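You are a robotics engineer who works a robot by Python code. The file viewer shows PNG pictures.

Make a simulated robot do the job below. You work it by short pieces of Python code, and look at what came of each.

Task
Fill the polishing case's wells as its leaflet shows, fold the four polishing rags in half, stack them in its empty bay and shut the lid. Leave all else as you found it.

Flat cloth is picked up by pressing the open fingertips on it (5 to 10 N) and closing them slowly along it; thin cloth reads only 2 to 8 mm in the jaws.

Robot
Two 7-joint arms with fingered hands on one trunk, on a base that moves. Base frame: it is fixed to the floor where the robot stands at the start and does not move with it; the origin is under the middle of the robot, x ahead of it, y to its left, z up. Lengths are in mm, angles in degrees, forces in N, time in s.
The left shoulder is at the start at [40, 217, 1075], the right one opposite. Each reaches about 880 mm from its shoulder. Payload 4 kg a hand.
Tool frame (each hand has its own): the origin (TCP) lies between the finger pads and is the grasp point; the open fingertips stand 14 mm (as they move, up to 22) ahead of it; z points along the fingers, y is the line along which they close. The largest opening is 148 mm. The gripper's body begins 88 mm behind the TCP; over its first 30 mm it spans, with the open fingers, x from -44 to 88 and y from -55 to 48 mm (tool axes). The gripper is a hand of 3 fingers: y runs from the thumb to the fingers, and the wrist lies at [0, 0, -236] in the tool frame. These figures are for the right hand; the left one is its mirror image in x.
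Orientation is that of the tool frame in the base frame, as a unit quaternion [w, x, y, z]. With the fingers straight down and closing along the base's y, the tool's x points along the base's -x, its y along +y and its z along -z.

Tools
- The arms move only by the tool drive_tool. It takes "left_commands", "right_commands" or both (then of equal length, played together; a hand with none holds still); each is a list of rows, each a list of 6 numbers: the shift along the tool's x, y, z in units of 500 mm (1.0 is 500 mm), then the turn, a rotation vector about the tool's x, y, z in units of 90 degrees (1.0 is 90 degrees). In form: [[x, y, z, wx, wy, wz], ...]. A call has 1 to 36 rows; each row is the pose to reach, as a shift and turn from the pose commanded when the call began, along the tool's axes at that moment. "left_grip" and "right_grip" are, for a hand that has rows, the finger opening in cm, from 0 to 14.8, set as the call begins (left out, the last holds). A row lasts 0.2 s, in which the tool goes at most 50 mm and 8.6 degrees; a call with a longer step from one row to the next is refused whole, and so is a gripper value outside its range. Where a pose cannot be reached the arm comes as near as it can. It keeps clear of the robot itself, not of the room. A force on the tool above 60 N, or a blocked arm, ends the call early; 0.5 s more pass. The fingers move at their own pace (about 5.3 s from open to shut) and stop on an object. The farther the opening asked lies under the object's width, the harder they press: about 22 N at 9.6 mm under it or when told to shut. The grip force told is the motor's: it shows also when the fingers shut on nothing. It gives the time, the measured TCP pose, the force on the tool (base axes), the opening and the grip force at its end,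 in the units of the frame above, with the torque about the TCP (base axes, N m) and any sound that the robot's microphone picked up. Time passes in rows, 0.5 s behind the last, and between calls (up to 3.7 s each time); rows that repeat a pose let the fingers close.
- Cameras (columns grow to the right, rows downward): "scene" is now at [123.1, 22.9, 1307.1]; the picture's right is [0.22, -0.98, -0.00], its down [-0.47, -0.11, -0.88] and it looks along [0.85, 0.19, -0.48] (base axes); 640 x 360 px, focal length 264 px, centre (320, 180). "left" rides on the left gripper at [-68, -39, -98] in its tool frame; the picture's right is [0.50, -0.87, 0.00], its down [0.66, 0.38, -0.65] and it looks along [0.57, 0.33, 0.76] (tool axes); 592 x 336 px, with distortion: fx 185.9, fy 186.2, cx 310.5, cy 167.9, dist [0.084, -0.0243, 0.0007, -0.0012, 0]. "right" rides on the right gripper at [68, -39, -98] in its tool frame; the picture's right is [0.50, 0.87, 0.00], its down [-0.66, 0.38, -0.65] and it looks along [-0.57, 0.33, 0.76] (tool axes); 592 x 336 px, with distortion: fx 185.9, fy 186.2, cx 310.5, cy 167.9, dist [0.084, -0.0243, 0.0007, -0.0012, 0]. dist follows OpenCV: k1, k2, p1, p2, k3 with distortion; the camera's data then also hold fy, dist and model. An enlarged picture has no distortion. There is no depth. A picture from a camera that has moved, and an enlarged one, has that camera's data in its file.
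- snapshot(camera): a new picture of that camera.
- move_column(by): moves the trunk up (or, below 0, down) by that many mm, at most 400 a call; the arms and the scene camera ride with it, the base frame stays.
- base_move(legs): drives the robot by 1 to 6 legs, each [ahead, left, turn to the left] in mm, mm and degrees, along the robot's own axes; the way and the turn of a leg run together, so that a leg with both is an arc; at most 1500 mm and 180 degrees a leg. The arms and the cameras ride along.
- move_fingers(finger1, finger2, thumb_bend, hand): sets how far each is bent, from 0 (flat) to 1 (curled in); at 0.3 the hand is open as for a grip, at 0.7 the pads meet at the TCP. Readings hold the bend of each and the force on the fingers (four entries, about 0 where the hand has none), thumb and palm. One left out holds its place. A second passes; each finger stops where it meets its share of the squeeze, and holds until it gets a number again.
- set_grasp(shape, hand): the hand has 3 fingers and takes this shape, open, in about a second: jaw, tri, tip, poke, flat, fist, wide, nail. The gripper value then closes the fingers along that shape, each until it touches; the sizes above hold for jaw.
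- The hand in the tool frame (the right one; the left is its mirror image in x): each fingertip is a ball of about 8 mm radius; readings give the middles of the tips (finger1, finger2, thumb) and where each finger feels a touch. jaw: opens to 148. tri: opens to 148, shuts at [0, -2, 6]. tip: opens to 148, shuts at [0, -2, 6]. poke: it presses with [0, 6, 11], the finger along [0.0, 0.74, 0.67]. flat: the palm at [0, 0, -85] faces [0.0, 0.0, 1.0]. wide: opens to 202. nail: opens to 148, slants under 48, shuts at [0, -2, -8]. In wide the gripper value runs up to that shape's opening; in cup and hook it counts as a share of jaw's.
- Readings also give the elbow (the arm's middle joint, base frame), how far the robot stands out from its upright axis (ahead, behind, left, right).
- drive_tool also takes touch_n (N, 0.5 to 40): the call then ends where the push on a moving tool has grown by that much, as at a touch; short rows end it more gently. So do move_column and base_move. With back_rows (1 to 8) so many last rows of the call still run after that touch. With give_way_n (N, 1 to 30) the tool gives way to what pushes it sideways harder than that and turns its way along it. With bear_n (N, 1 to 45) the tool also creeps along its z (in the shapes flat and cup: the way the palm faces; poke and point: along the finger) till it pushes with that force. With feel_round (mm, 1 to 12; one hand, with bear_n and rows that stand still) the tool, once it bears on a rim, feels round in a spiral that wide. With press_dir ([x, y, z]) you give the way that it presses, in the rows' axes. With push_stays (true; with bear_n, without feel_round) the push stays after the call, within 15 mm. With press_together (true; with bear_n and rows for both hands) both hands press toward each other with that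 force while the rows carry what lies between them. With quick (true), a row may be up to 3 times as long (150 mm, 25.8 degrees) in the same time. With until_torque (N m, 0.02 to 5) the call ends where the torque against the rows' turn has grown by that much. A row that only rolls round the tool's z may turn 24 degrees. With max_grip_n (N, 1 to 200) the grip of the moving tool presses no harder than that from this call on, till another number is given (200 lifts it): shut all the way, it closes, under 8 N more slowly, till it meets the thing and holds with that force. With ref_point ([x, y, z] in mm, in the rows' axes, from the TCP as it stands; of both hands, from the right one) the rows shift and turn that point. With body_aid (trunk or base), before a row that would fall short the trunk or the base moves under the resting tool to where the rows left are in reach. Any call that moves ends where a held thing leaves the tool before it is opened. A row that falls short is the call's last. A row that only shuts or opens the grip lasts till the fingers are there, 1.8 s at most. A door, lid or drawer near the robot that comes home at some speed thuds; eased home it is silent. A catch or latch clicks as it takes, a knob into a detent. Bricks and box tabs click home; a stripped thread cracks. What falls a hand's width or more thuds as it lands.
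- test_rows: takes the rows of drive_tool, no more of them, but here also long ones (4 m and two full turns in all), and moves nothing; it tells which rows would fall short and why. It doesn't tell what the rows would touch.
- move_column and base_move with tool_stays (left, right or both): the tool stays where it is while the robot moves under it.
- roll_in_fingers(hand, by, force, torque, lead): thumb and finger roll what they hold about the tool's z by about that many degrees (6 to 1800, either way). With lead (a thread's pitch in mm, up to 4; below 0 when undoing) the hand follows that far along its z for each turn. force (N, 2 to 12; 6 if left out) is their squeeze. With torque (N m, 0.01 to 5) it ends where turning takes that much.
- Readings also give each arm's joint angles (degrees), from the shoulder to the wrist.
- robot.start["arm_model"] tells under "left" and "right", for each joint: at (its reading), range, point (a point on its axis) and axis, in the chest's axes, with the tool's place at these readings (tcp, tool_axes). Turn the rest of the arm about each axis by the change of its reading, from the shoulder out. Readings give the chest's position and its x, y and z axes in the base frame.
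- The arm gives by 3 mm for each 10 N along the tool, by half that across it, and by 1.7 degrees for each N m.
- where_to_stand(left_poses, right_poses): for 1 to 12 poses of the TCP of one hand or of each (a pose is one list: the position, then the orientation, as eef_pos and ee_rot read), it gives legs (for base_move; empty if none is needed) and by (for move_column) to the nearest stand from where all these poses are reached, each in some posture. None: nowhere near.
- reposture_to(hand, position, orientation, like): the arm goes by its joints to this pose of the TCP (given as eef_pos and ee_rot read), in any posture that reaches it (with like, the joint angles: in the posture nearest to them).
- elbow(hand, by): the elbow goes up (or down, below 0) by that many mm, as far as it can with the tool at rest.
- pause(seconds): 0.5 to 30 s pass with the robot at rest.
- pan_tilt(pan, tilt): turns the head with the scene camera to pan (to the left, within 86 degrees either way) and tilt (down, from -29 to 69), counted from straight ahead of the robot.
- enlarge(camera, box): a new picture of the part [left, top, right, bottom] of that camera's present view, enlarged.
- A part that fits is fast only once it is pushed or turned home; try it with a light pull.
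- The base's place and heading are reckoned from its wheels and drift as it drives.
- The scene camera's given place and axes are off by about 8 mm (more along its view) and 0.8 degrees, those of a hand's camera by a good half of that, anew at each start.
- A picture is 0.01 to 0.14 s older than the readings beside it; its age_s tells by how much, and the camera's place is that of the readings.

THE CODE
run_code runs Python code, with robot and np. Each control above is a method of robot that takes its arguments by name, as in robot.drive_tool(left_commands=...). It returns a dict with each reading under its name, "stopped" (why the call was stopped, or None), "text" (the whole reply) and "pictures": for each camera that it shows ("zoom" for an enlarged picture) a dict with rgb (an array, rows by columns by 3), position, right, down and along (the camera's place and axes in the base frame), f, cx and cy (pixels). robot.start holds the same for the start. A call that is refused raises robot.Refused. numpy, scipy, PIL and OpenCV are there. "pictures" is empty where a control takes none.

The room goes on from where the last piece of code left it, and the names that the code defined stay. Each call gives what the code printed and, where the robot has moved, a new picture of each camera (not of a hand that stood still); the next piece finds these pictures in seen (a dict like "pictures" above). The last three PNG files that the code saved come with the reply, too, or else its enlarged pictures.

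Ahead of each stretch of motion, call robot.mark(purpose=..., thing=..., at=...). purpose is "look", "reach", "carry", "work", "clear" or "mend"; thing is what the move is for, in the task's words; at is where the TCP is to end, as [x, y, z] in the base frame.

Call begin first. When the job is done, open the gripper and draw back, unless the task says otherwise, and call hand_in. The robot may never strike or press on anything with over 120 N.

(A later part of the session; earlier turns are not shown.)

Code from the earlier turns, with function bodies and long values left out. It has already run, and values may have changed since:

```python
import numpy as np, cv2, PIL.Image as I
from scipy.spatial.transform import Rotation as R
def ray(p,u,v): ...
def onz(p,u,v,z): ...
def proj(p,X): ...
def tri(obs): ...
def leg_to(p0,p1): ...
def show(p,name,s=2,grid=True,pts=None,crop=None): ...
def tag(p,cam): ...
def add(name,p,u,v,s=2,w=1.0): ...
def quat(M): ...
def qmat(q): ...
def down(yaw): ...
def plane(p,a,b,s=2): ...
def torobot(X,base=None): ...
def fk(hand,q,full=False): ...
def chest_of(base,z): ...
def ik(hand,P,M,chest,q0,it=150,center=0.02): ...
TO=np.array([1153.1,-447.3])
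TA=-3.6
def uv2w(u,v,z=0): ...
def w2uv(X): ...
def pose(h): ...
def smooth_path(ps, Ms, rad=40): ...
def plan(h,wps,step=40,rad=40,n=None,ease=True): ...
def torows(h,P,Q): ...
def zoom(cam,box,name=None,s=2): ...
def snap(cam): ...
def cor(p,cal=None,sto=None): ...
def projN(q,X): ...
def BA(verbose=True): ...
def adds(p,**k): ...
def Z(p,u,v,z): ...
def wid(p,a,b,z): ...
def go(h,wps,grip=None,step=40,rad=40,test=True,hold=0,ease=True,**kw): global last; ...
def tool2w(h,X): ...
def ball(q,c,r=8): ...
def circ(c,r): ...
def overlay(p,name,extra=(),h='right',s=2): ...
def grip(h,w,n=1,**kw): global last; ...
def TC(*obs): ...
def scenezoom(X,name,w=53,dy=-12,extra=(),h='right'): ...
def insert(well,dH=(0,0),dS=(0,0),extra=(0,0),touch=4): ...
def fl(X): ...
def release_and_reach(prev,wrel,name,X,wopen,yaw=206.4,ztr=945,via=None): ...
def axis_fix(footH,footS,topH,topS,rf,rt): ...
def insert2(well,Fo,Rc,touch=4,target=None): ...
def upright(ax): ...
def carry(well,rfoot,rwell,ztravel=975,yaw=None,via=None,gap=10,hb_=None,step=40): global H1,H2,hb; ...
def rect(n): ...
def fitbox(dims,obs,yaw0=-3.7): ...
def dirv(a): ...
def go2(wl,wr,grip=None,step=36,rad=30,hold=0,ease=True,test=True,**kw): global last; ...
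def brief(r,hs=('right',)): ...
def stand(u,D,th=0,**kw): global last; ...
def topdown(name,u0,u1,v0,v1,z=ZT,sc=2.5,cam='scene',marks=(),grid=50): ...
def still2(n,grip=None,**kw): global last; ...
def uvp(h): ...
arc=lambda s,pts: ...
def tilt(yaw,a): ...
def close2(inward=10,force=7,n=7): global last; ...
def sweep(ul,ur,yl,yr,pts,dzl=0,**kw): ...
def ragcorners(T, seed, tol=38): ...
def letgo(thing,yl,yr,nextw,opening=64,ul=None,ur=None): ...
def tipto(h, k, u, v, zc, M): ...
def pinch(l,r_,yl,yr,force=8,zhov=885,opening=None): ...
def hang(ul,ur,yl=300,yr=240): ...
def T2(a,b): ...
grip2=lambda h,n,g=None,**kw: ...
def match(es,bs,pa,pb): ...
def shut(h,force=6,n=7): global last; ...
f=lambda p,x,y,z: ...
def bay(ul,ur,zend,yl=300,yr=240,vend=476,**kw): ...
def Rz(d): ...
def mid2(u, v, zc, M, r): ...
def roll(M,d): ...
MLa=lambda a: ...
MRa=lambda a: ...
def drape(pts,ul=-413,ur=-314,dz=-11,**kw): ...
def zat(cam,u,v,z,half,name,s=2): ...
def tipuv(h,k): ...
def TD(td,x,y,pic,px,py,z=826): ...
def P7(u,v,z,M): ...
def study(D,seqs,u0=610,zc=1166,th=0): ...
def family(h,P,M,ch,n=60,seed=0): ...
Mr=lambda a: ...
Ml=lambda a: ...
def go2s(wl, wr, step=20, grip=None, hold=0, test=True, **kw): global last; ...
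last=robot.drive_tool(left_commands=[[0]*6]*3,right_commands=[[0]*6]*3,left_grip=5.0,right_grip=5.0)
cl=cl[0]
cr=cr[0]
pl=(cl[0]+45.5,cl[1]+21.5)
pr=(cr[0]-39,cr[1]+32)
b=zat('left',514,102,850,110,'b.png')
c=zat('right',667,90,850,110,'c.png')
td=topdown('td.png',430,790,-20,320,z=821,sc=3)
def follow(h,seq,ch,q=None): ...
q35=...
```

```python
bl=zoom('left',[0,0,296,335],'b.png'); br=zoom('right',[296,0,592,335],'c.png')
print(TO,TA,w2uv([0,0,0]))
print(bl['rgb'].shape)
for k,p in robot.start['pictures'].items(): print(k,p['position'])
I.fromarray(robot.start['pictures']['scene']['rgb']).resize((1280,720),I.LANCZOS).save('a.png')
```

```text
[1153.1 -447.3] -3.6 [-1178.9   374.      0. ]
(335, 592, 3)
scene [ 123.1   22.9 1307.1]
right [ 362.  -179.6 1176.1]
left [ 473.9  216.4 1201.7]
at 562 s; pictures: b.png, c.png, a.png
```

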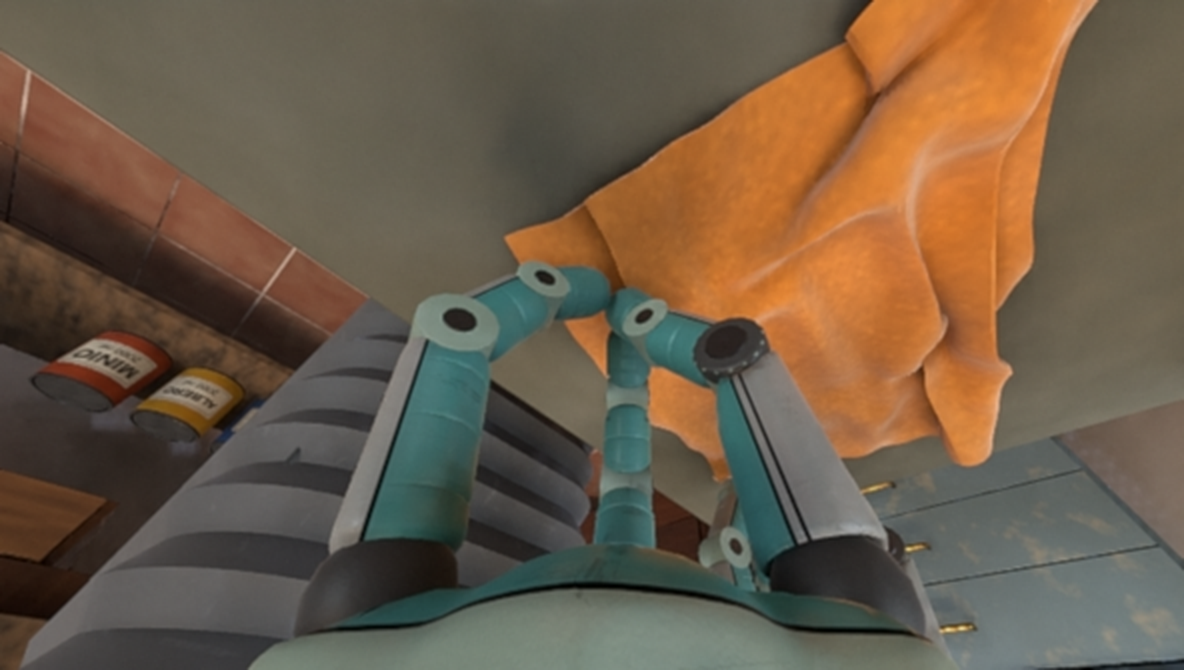

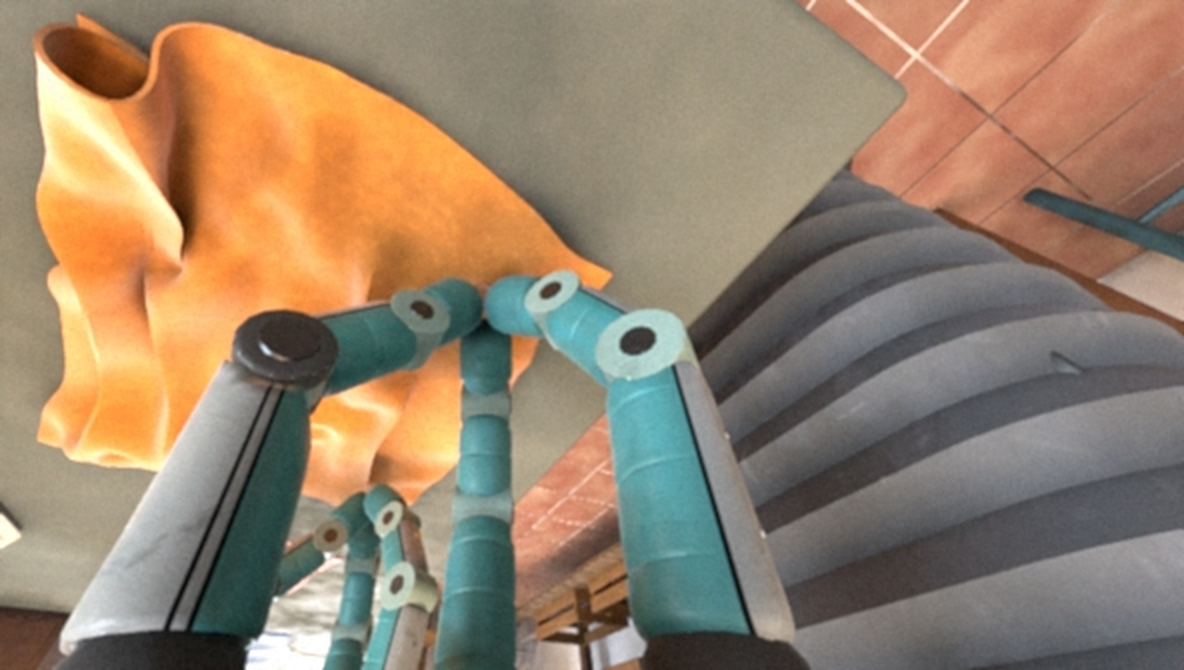

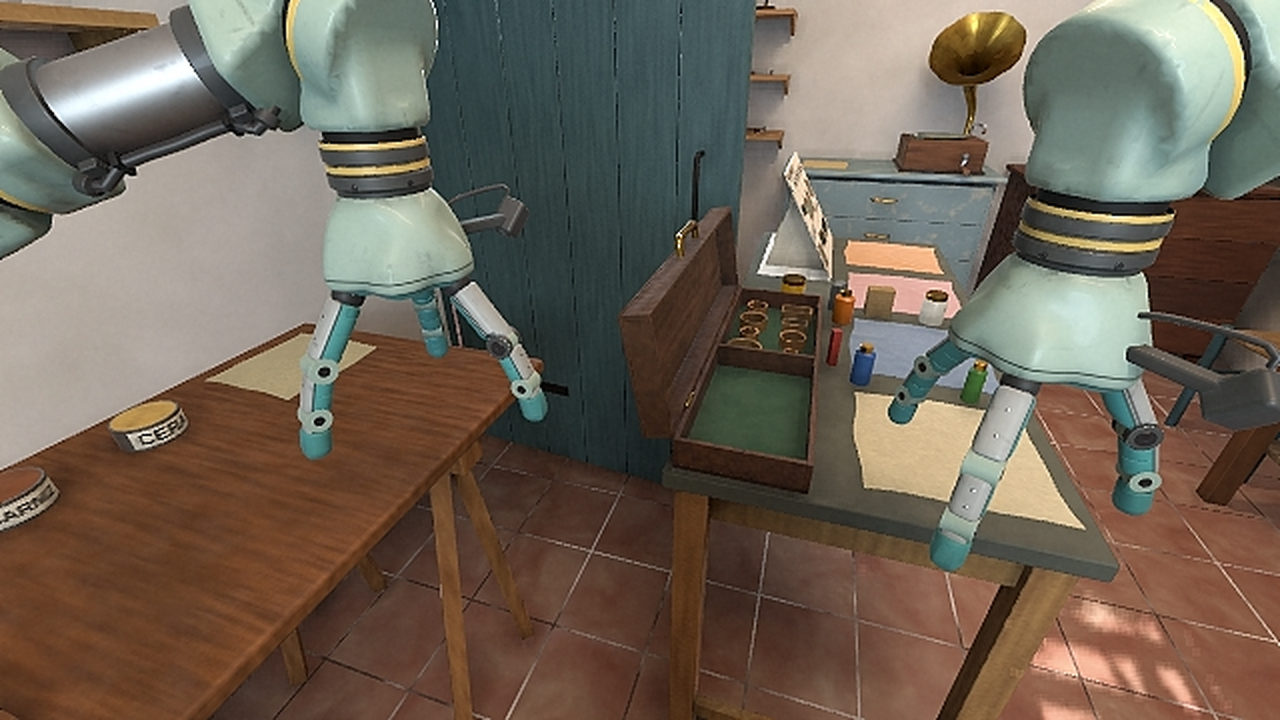

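```python
ps=robot.start['pictures']['scene']
def flo(p,x,y,z=0):
    d=np.array(p['along'])+np.array(p['right'])*(x-p['cx'])/p['f']+np.array(p['down'])*(y-p['cy'])/p['f']; o=np.array(p['position']); return np.round(w2uv(o+d*(z-o[2])/d[2]))
for nm,(x,y) in dict(benchleg1=(598,249),benchleg2=(613,253),easel=(586,212),dresser=(590,178)).items(): print(nm,flo(ps,x,y))
print('right cam: easel foot',f(br,1030,197,0),'bench leg?',f(br,935,210,0),' far frame',f(br,540,625,0),f(br,625,545,0))
for z in (0,150,200,250): print(z,f(bl,0,222,z),f(bl,280,365,z),f(bl,130,335,z))
print('upper', f(bl,108,503,800),f(bl,0,470,800),f(bl,40,562,800))
print(last['stands out'])
I.fromarray(ps['rgb'][100:300,500:640]).resize((700,1000),I.LANCZOS).save('a.png')
```

```text
benchleg1 [  812. -1065.     0.]
benchleg2 [  794. -1140.     0.]
easel [ 1318. -1233.     0.]
dresser [ 2059. -1614.     0.]
right cam: easel foot [  949.9 -1189.5     0. ] bench leg? [  832.  -1013.4     0. ]  far frame [-3012.3 -1899.3     0. ] [-1212.5 -1538.      0. ]
0 [ -290.1 -1470.5     0. ] [  401.  -1473.8     0. ] [   23.9 -1725.6     0. ]
150 [ -173.4 -1215.6   150. ] [  409.1 -1218.4   150. ] [   91.3 -1430.6   150. ]
200 [ -134.5 -1130.6   200. ] [  411.8 -1133.2   200. ] [  113.7 -1332.3   200. ]
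250 [  -95.5 -1045.7   250. ] [  414.5 -1048.1   250. ] [  136.2 -1233.9   250. ]
upper [ 418.8 -441.6  800. ] [ 351.6 -432.8  800. ] [ 401.  -721.7  800. ]
[490.0, 280.0, 400.0, 390.0]
at 562 s; pictures: a.png
```

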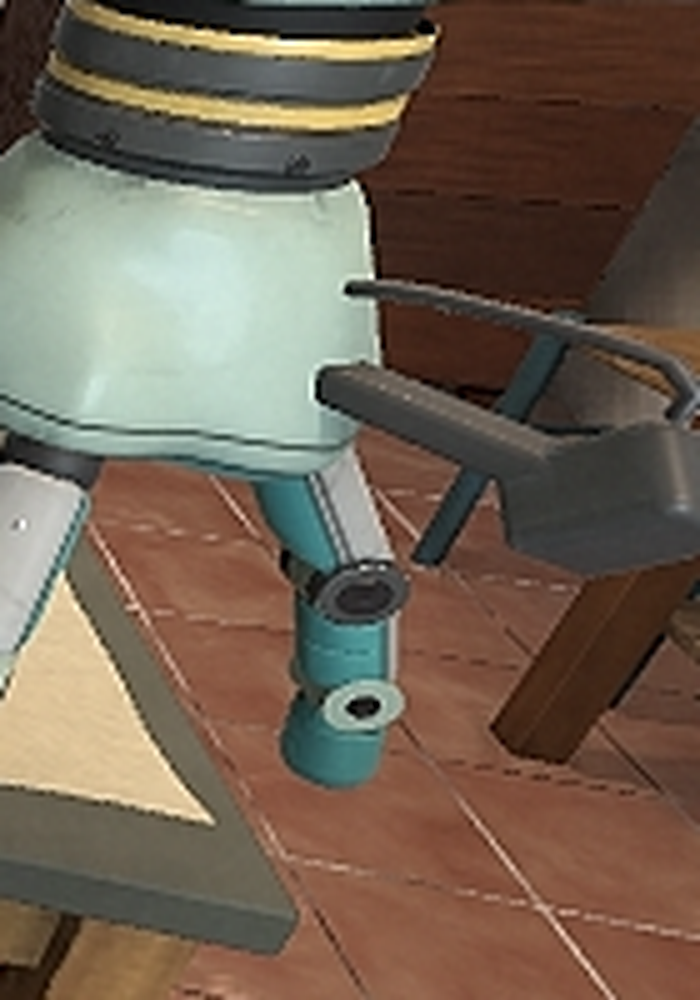

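```python
robot.mark(purpose='mend',thing='orange polishing rag',at=fl(last['right_eef_pos']))
stand(600,470,tool_stays='both'); brief(last,('left','right'))
last=robot.move_column(by=-150,tool_stays='both'); brief(last,('left','right'))
print(last['head pan, tilt'])
bl2=zoom('left',[0,0,592,335],'b.png')
```

```text
base None [ 598.8 -478. ] heading off 0.0
t 565.8 stopped: None ['stops so far: 1, the hardest at 62 N']
  left uv [516.4 100.3 852.4] F [-0.2, -0.1, 0.7] w 0.2 gf 3.1 ff [0.1, 0.0, 0.0, 0.0, 0.0, 0.0] 
    tips [[-7.3, 5.3, 5.2], [7.8, 3.7, 5.8], [0.3, -6.4, 4.8]] q [99.0, 13.0, -123.0, 75.0, -92.0, 74.0, 26.0] chest z 1166.2
  right uv [667.8  87.7 852.4] F [-0.9, 0.5, -0.4] w 0.0 gf 3.5 ff [0.1, 0.1, 0.0, 0.0, 0.1, 0.1] 
    tips [[7.1, 3.8, 6.0], [-6.1, 3.7, 6.8], [-0.4, -6.8, 5.4]] q [89.0, 16.0, -103.0, 77.0, -115.0, 91.0, 39.0] chest z 1166.2
t 568.5 stopped: None ['stops so far: 1, the hardest at 62 N']
  left uv [516.5 100.6 853.4] F [-0.3, 0.0, 0.5] w 0.6 gf 3.3 ff [0.0, 0.0, 0.1, 0.0, 0.0, 0.0] 
    tips [[-6.9, 4.6, 6.3], [7.4, 5.1, 6.0], [0.3, -6.4, 4.8]] q [114.0, 14.0, -120.0, 75.0, -86.0, 89.0, 16.0] chest z 1017.9
  right uv [667.7  87.5 853.5] F [0.0, 0.5, 0.0] w 0.0 gf 2.6 ff [0.0, 0.0, 0.0, 0.0, 0.0, 0.0] 
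    tips [[7.1, 3.8, 6.0], [-6.1, 3.7, 6.8], [-0.4, -6.8, 5.4]] q [104.0, 16.0, -101.0, 78.0, -108.0, 104.0, 31.0] chest z 1017.9
[0.0, 52.0]
at 569 s; pictures: scene, right, b.png
```

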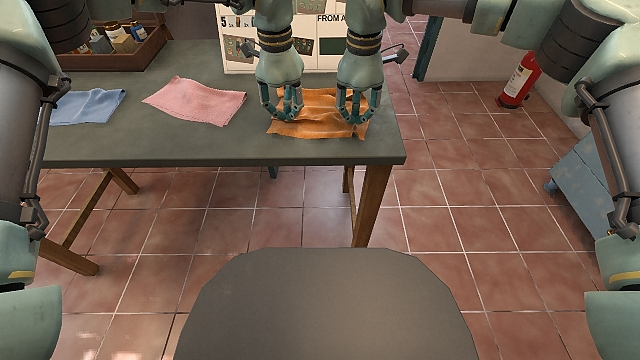

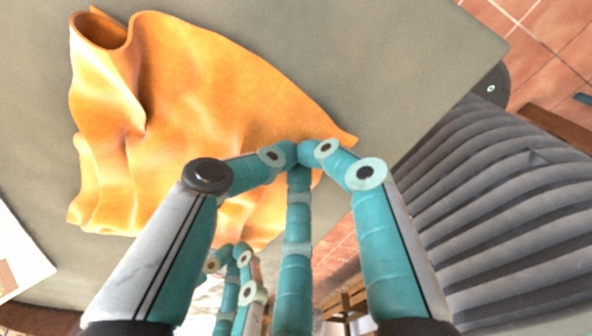

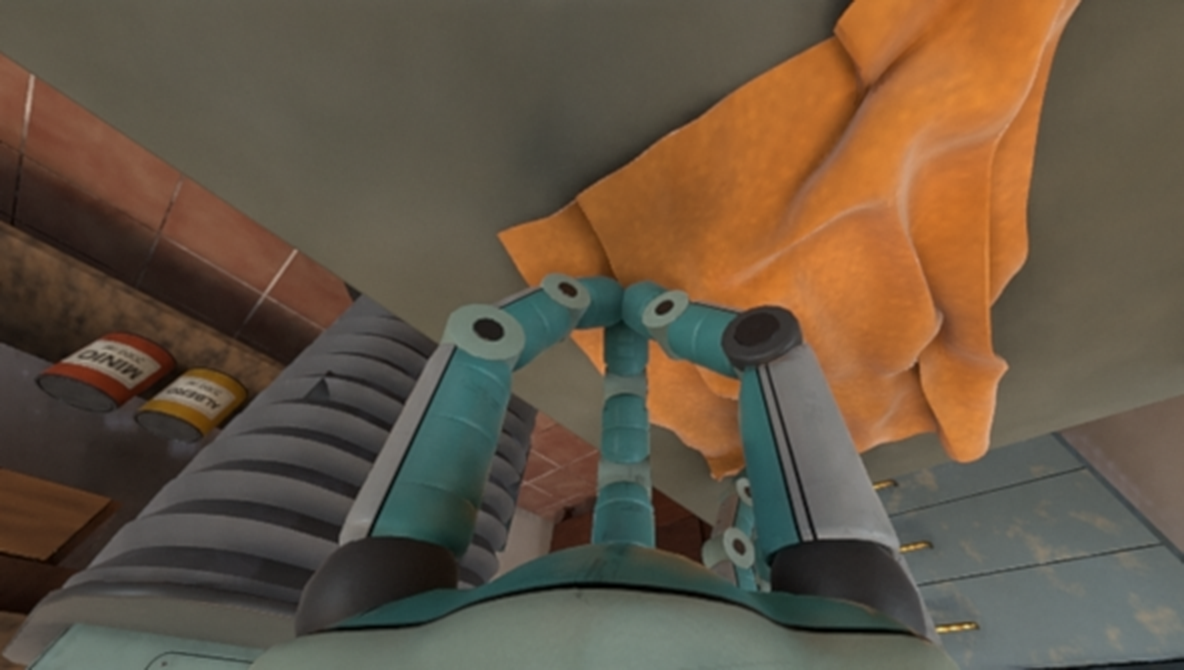

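```python
a=zoom('scene',[255,95,415,185],'a.png')
br2=zoom('right',[0,0,592,335],'c.png')
b=zat('left',495,70,821,150,'b.png')
print('left cam edge',f(bl2,30,72,818),f(bl2,170,177,818),f(bl2,345,283,818),f(bl2,600,447,818))
print('right cam edge',f(br2,1018,96,818),f(br2,830,305,818),f(br2,640,428,818))
print('L corner',f(bl2,498,234,821),'nose',f(bl2,578,200,826),f(bl2,600,245,826),f(bl2,615,280,826))
```

```text
left cam edge [348.5  -1.3 818. ] [383.5  -6.4 818. ] [443.6  -2.1 818. ] [609.2   1.8 818. ]
right cam edge [774.7   3.4 818. ] [694.8  -2.3 818. ] [580.8  33.  818. ]
L corner [470.3  71.6 821. ] nose [479.1 107.2 826. ] [496.7 101.9 826. ] [512.2  96.5 826. ]
at 569 s; pictures: a.png, c.png, b.png
```

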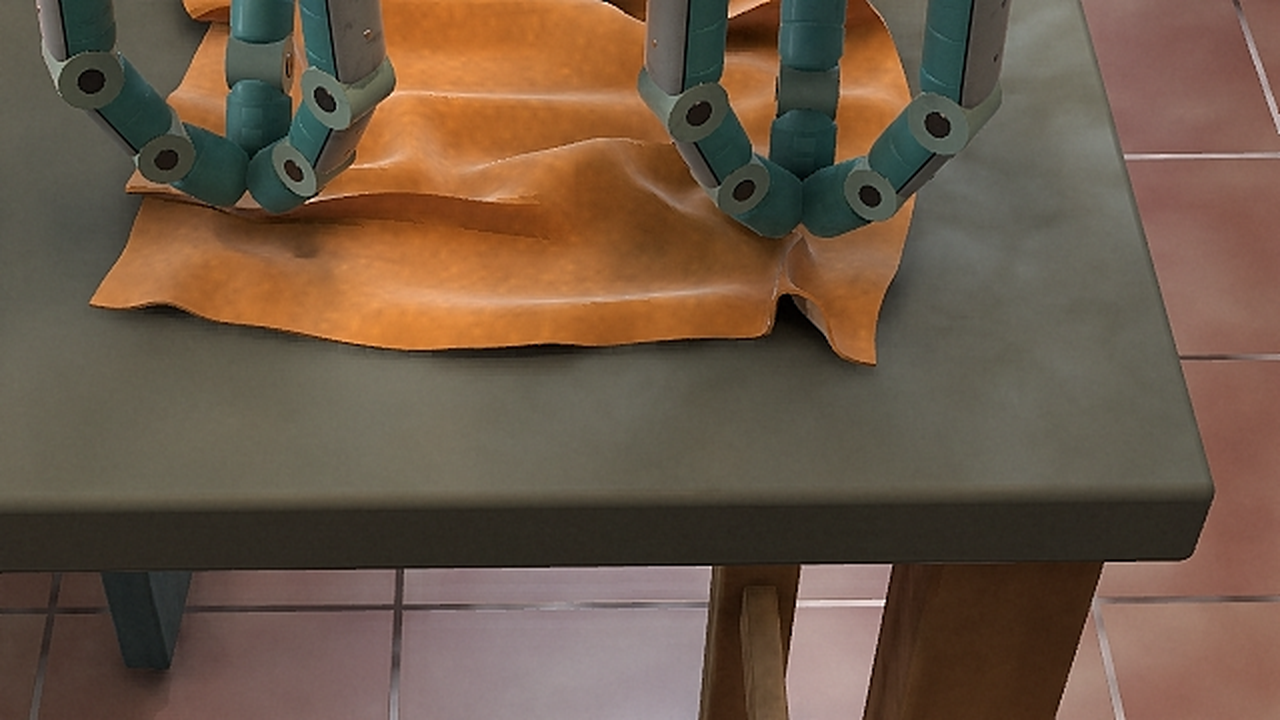

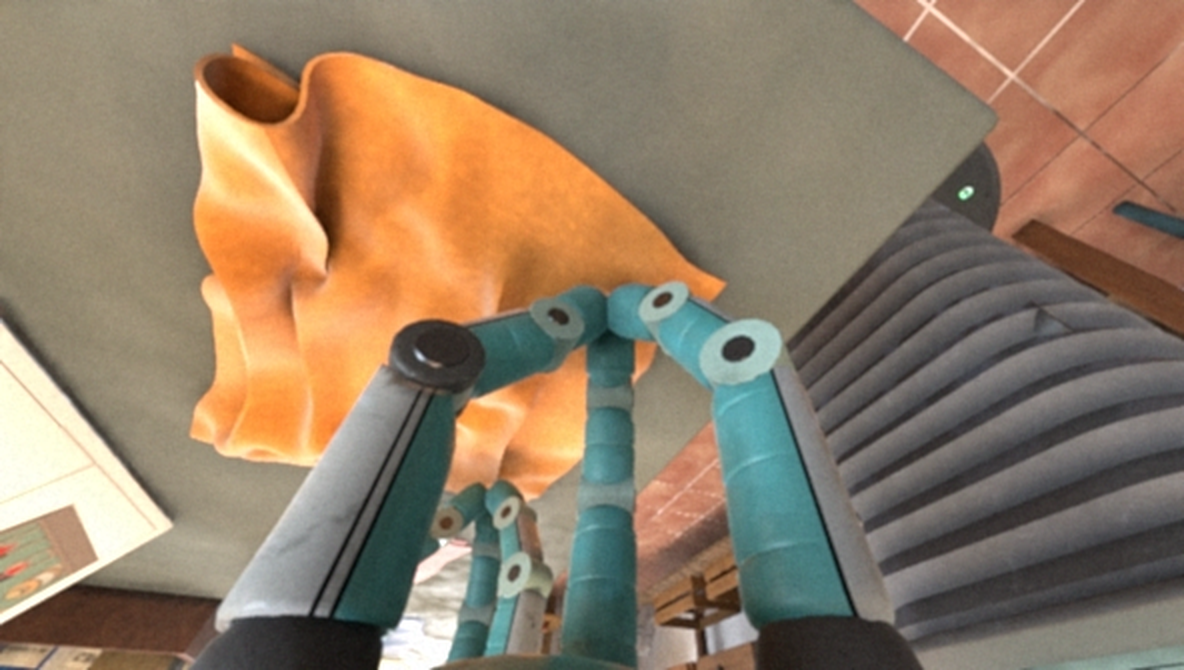

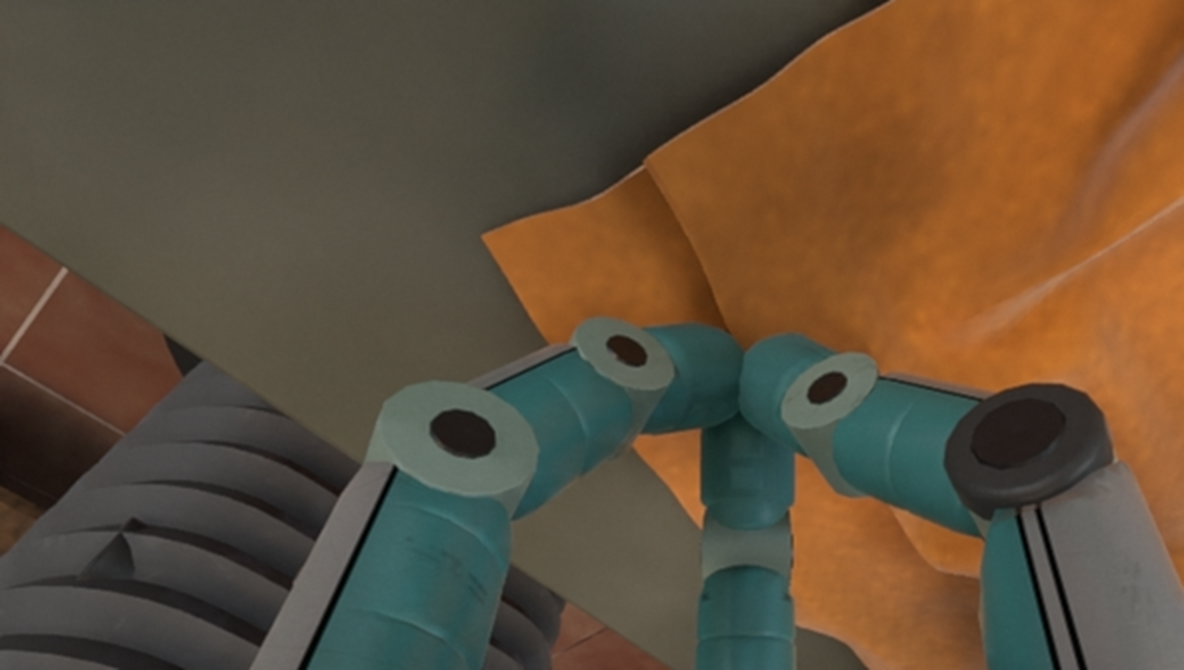

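```python
for x,y in [(0,222),(165,335),(335,457),(565,602),(660,670)]: print('L',f(b,x,y,816))
for x,y in [(985,140),(880,245),(800,328),(712,422),(636,500)]: print('R',f(br2,x,y,816))
for x,y in [(200,505),(700,500),(1100,497)]: print('S',f(a,x,y,816))
for x,y in [(200,571),(700,566),(1100,561)]:
    P0=w2uv(Z(a,x,y,700));P1=w2uv(Z(a,x,y,900));t=(-3-P0[1])/(P1[1]-P0[1]);print('bottom',np.round(P0+t*(P1-P0),1))
print('Lcorner',T2((a,90,303),(b,482,235)),'nose',T2((a,127,190),(b,645,162)),'Rcorner',T2((a,875,365),(br2,725,283)))
for x,y in [(165,305),(220,320),(290,333),(400,350),(770,335),(835,352),(885,290),(910,230),(830,270)]: print((x,y),f(a,x,y,821))
```

```text
L [411.2  -3.1 816. ]
L [442.9  -3.9 816. ]
L [485.1  -6.6 816. ]
L [558.7  -4.5 816. ]
L [601.8  -6.5 816. ]
R [763.6  -1.1 816. ]
R [723.5  -0.6 816. ]
R [678.6  -1.3 816. ]
R [601.6  -3.8 816. ]
R [494.3  -5.3 816. ]
S [506.1  -0.8 816. ]
S [637.   -0.1 816. ]
S [741.3   0.1 816. ]
bottom [503.1  -3.  792. ]
bottom [638.1  -3.  792.9]
bottom [745.3  -3.  794.1]
Lcorner (array([469.5,  71.6, 821. ]), ([0.6, 0.6],)) nose (array([476.9, 108.7, 830.5]), ([0.5, 0.5],)) Rcorner (array([686.3,  45.6, 820.1]), ([0.4, 0.4],))
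(165, 305) [490.1  70.3 821. ]
(220, 320) [506.1  64.1 821. ]
(290, 333) [526.1  58.6 821. ]
(400, 350) [556.8  51.6 821. ]
(770, 335) [658.7  56.5 821. ]
(835, 352) [676.   49.7 821. ]
(885, 290) [692.2  74.4 821. ]
(910, 230) [702.   99.7 821. ]
(830, 270) [677.5  82.9 821. ]
at 569 s; pictures: none, as the robot has not moved
```

```python
DL=tilt(330,35); DR=tilt(210,35)
def tipr(h,r,u,v,zc,M,zt=6.0):
    # TCP for finger1 at radius r
    return (uv2w(u,v,zc)-M@np.array([(-1 if h=='left' else 1)*r*0.866,r*0.5,zt]),M)
robot.mark(purpose='reach',thing='orange polishing rag',at=fl(tipr('right',60,685,78,828,DR)[0]))
go2s([(uv2w(506,112,885),tilt(285,12)),tipr('left',60,494,89,858,DL)],[(uv2w(676,100,885),tilt(245,12)),tipr('right',60,685,78,858,DR)],step=12,grip=104,hold=3)
print([tipuv(h,k) for h in ('left','right') for k in range(3)])
```

```text
t 571.8 stopped: None ['stops so far: 1, the hardest at 62 N']
  left uv [494.3 134.2 896.4] F [0.3, -0.2, -0.3] w 105.8 gf 0.0 ff [0.0, 0.1, 0.0, 0.0, 0.1, 0.0] 
    tips [[-51.8, 30.3, 5.3], [51.8, 30.7, 5.8], [-0.1, -59.5, 5.9]] q [120.0, 24.0, -120.0, 104.0, -123.0, 71.0, 125.0] chest z 1017.6
  right uv [685.6 123.5 896.1] F [0.0, -2.2, -1.6] w 105.0 gf 0.0 ff [0.1, 0.0, 0.0, 0.0, 0.0, 0.1] 
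    tips [[51.4, 29.8, 6.5], [-52.0, 30.1, 6.3], [0.0, -60.0, 6.6]] q [103.0, 26.0, -94.0, 105.0, -143.0, 98.0, 111.0] chest z 1017.6
[array([494.8,  87.9, 857.8]), array([546.8, 161.7, 908.6]), array([442.8, 162. , 908.3]), array([685.4,  78.4, 856.8]), array([633.6, 151.7, 908.2]), array([737.6, 151.9, 907.6])]
at 572 s; pictures: scene, right, left
```

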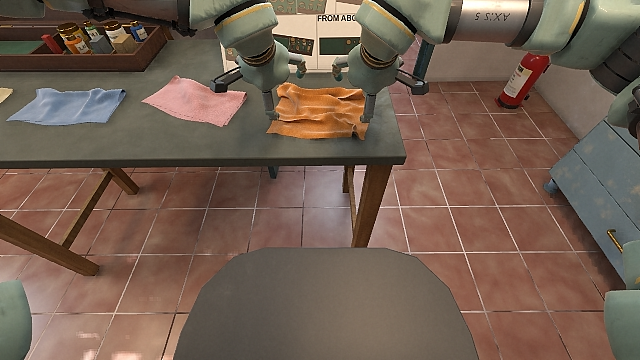

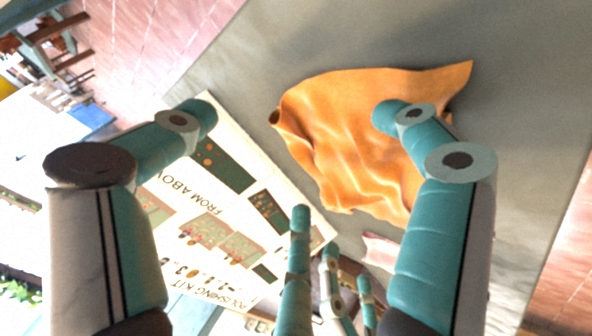

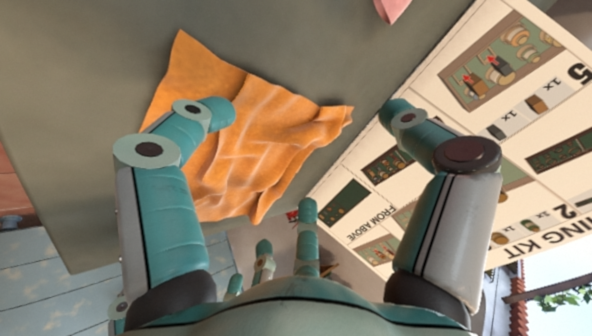

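```python
go2([tipr('left',60,494,90,828.3,DL)],[tipr('right',60,685,78,828.3,DR)],step=12)
print([tipuv(h,0) for h in ('left','right')])
robot.mark(purpose='work',thing='orange polishing rag',at=fl(tipr('right',60,698,2,828,DR)[0]))
go2([tipr('left',60,492,-1,828.3,DL)],[tipr('right',60,698,3,828.3,DR)],step=10)
print([tipuv(h,0) for h in ('left','right')])
a=zoom('scene',[255,105,415,195],'a.png')
b=zat('left',492,-10,815,130,'b.png')
c=zat('right',698,-10,815,130,'c.png')
```

```text
t 573.3 stopped: None ['stops so far: 1, the hardest at 62 N']
  left uv [493.8 135.1 868.5] F [-0.7, -0.1, 2.0] w 105.0 gf 0.1 ff [0.0, 0.0, 0.0, 0.0, 0.1, 0.0] 
    tips [[-52.2, 29.5, 5.5], [51.8, 30.7, 5.8], [-0.1, -59.5, 5.9]] q [118.0, 23.0, -122.0, 105.0, -126.0, 69.0, 129.0] chest z 1016.6
  right uv [684.6 123.5 869. ] F [0.2, -2.6, 2.0] w 104.2 gf 0.1 ff [0.0, 0.1, 0.0, 0.0, 0.0, 0.0] 
    tips [[50.4, 29.0, 6.3], [-52.0, 30.1, 6.3], [0.0, -60.0, 6.6]] q [101.0, 26.0, -96.0, 106.0, -146.0, 97.0, 113.0] chest z 1016.6
[array([493.1,  89.2, 829.5]), array([685. ,  79.5, 830.5])]
t 576.2 stopped: None ['stops so far: 1, the hardest at 62 N']
  left uv [492.2  46.4 868.4] F [0.1, 4.0, 4.1] w 104.2 gf 0.1 ff [0.0, 0.0, 0.1, 0.0, 0.1, 0.0] 
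    tips [[-50.8, 28.7, 6.2], [51.8, 30.7, 5.8], [-0.1, -59.5, 5.9]] q [123.0, 26.0, -122.0, 125.0, -134.0, 77.0, 143.0] chest z 1018.1
  right uv [697.8  50.6 868.4] F [-0.9, 2.8, 4.0] w 102.9 gf 0.1 ff [0.0, 0.1, 0.2, 0.1, 0.0, 0.1] 
    tips [[50.0, 29.4, 5.7], [-52.0, 30.1, 6.3], [0.0, -60.0, 6.6]] q [102.0, 31.0, -96.0, 124.0, -150.0, 104.0, 122.0] chest z 1018.1
[array([491.5,   2.4, 829.6]), array([697. ,   6.8, 830. ])]
at 576 s; pictures: scene, right, left, a.png, b.png, c.png
```

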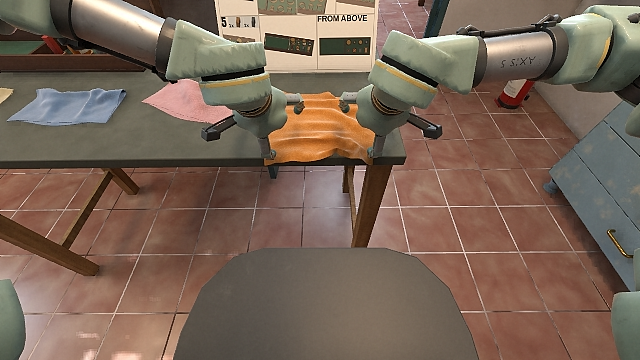

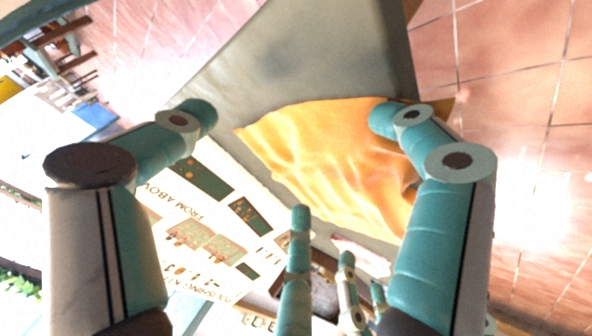

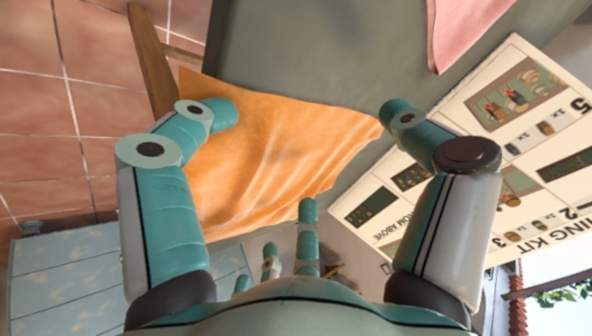

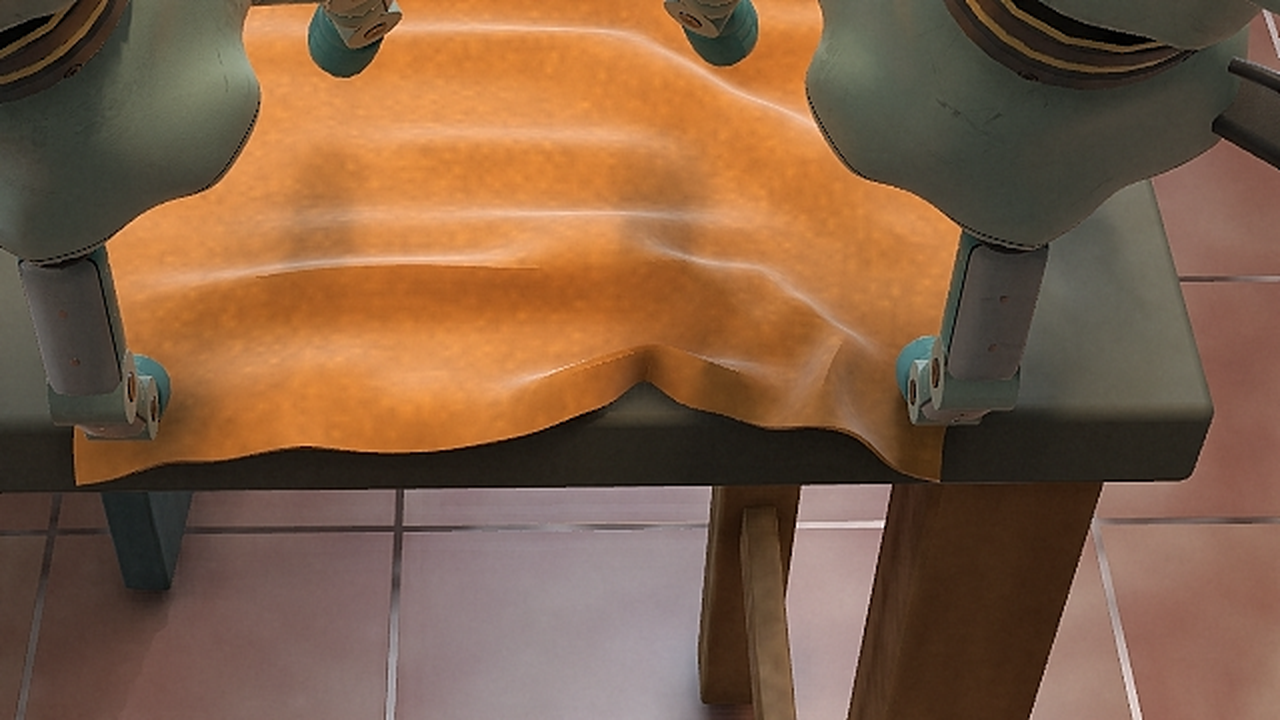

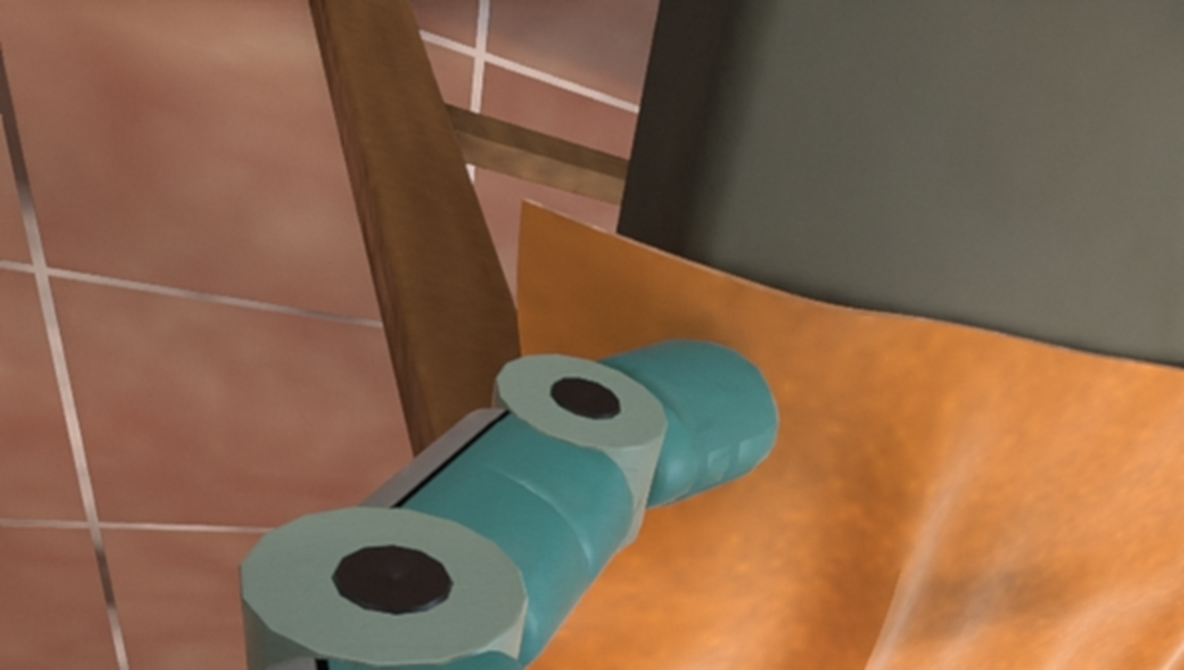

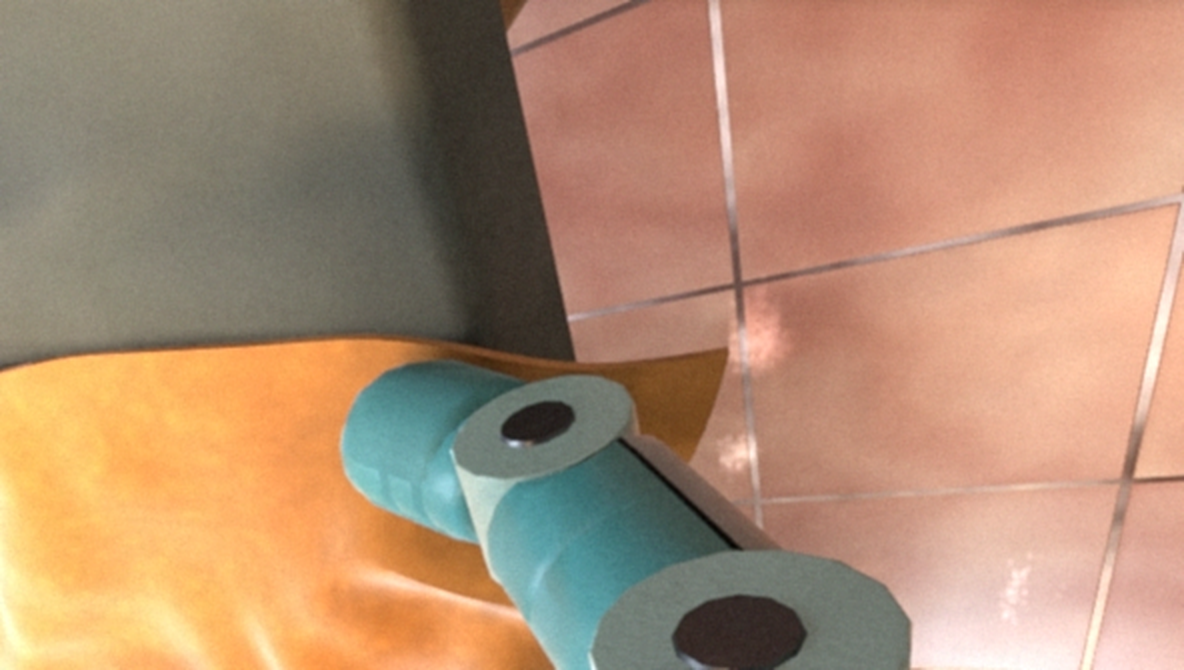

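```python
print(T2((a,77,485),(b,524,200)),T2((a,940,481),(c,728,350)))
FL,FR=-4.0,-1.5
robot.mark(purpose='reach',thing='orange polishing rag',at=fl(tipr('right',60,690,FR-12,784,DR)[0]))
def around(ul,ur,fL,fR,pre):
    pts=pre+[(-22,838),(-46,826),(-48,795),(-36,783),(-13,783)]
    return go2s([tipr('left',60,ul,fL+v,z,DL) for v,z in pts],[tipr('right',60,ur,fR+v,z,DR) for v,z in pts],step=14)
go2([tipr('left',60,491,FL-4,827.3,DL)],[tipr('right',60,698,FR-2,827.5,DR)],step=5,ease=False)
around(489,690,FL,FR,[(-5,836)])
print([tipuv(h,k) for h in ('left','right') for k in range(3)])
a=zoom('scene',[255,115,415,205],'a.png')
b=zat('left',490,-15,805,130,'b.png')
c=zat('right',692,-15,805,130,'c.png')
```

```text
(array([476. , -17.7, 813.4]), ([1.3, 1.3],)) (array([696.2, -22.2, 818. ]), ([1.1, 1.1],))
t 577.3 stopped: None ['stops so far: 1, the hardest at 62 N']
  left uv [490.1  36.1 864.1] F [0.6, 0.0, 0.2] w 108.0 gf 0.0 ff [0.0, 0.1, 0.0, 0.0, 0.0, 0.0] 
    tips [[-62.4, 35.8, 3.5], [51.8, 30.7, 5.8], [-0.1, -59.5, 5.9]] q [122.0, 26.0, -122.0, 127.0, -135.0, 78.0, 145.0] chest z 1018.1
  right uv [697.5  43.1 868.3] F [-0.1, 4.8, 7.3] w 103.5 gf 0.1 ff [0.0, 0.0, 0.0, 0.0, 0.0, 0.0] 
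    tips [[51.6, 29.0, 5.9], [-52.0, 30.1, 6.3], [0.0, -60.0, 6.6]] q [102.0, 30.0, -96.0, 124.0, -149.0, 105.0, 123.0] chest z 1018.1
t 580.6 stopped: None ['stops so far: 1, the hardest at 62 N']
  left uv [489.7  28.9 822.7] F [-0.2, 0.0, -0.6] w 105.0 gf 0.0 ff [0.0, 0.0, 0.0, 0.1, 0.0, 0.0] 
    tips [[-52.2, 30.2, 5.8], [51.8, 30.7, 5.8], [-0.1, -59.5, 5.9]] q [115.0, 27.0, -122.0, 129.0, -145.0, 82.0, 147.0] chest z 1017.7
  right uv [691.   28.1 818.2] F [-0.3, -2.1, -1.8] w 105.4 gf 0.2 ff [0.0, 0.0, 0.0, 0.1, 0.0, 0.0] 
    tips [[51.9, 30.0, 5.7], [-52.0, 30.1, 6.3], [0.0, -60.0, 6.6]] q [98.0, 29.0, -101.0, 128.0, -156.0, 105.0, 129.0] chest z 1017.7
[array([489.6, -17.1, 783.2]), array([542.2,  56.2, 835. ]), array([438.2,  56.8, 834.9]), array([691.1, -17.9, 779.4]), array([638.9,  56.5, 829.9]), array([743. ,  56.5, 830.1])]
at 581 s; pictures: scene, right, left, a.png, b.png, c.png
```

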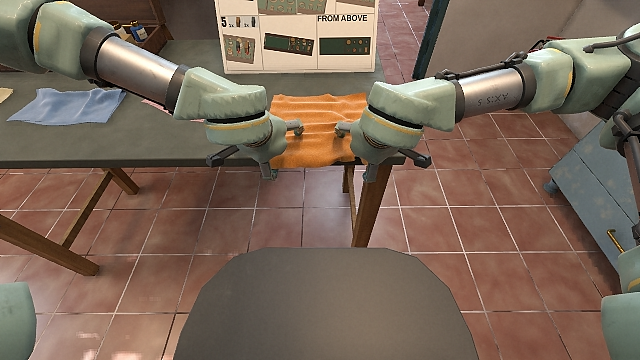

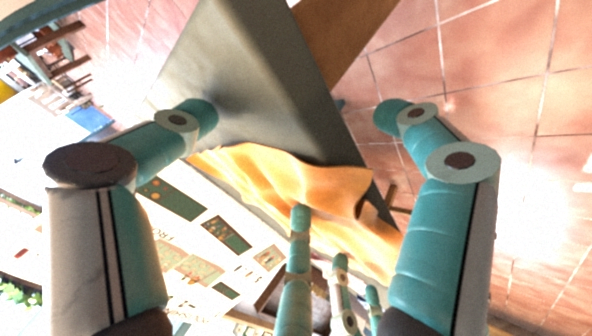

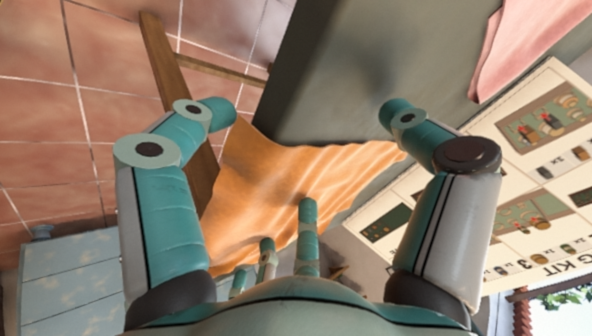

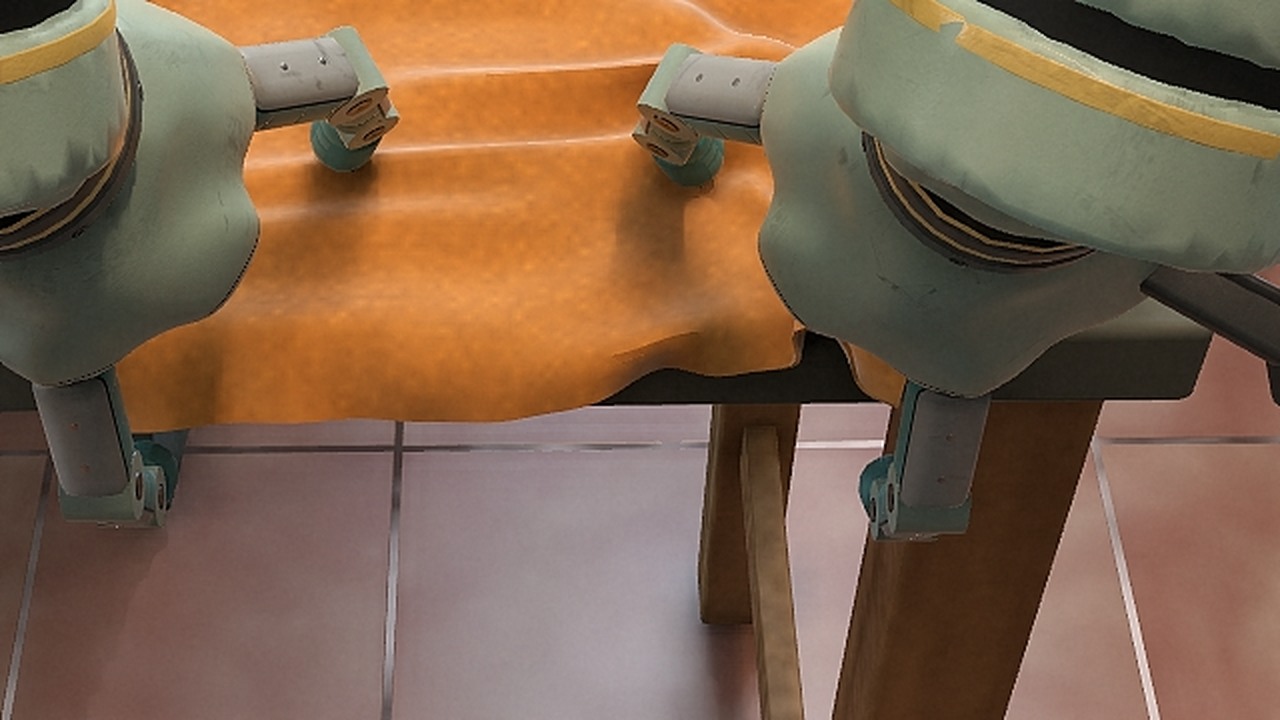

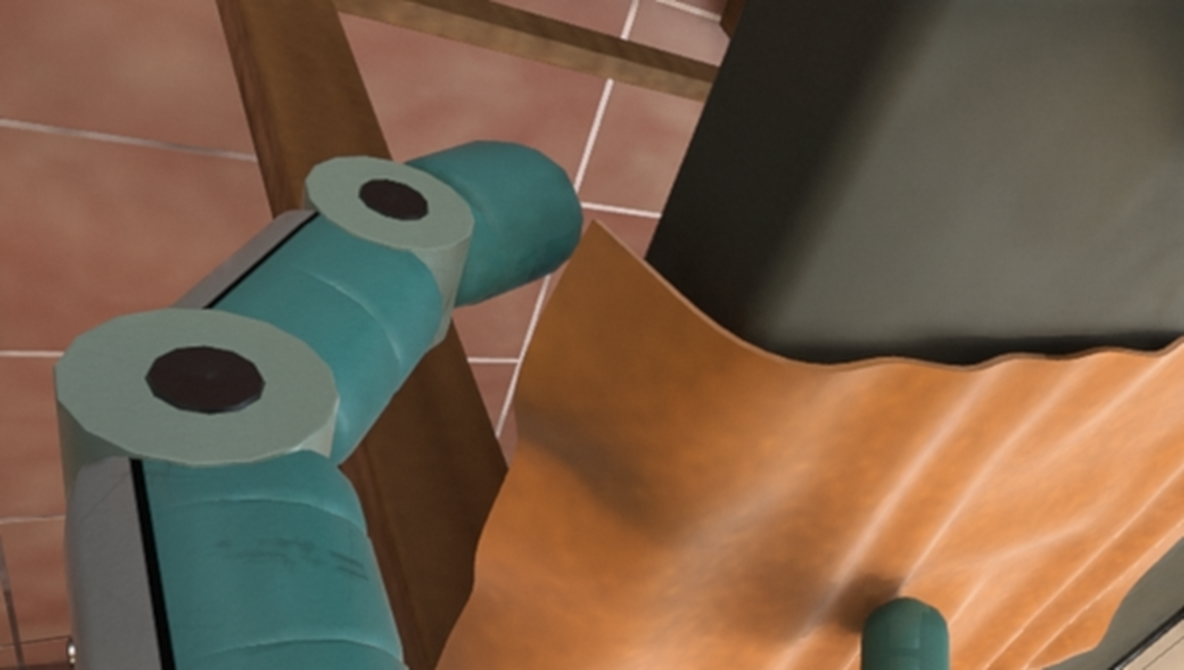

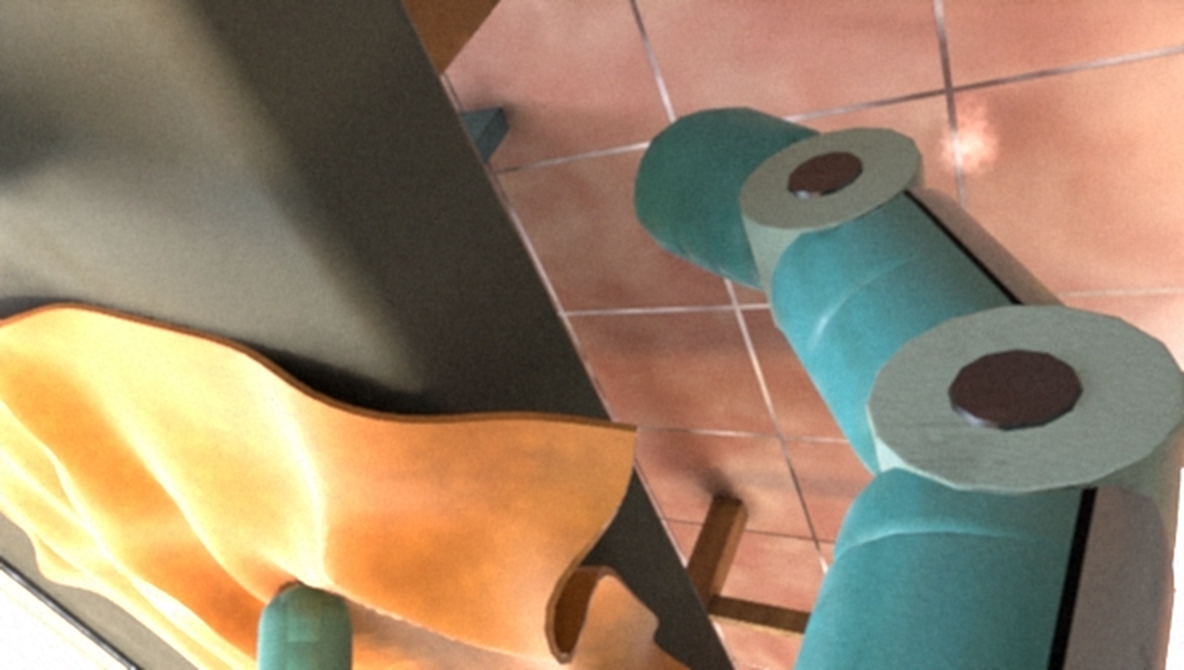

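```python
for z in (808,813,818): print(z,'R corner',f(c,636,428,z),'L corner',f(b,596,220,z))
print('R side',f(c,400,415,820),f(c,245,348,823),'L side',f(b,790,358,821),f(b,960,367,821))
print(T2((a,893,407),(c,636,428)),T2((a,838,340),(c,556,655)))
```

```text
808 R corner [679.3 -15.  808. ] L corner [471.2 -18.1 808. ]
813 R corner [685.4 -18.9 813. ] L corner [467.8 -20.8 813. ]
818 R corner [691.5 -22.8 818. ] L corner [464.3 -23.5 818. ]
R side [693.4   5.4 820. ] [707.6  19.3 823. ] L side [478.5   4.3 821. ] [479.5  36.1 821. ]
(array([685.8, -19.9, 812.6]), ([1.0, 1.0],)) (array([670.4, -13.8, 832.9]), ([1.9, 1.9],))
at 581 s; pictures: none, as the robot has not moved
```

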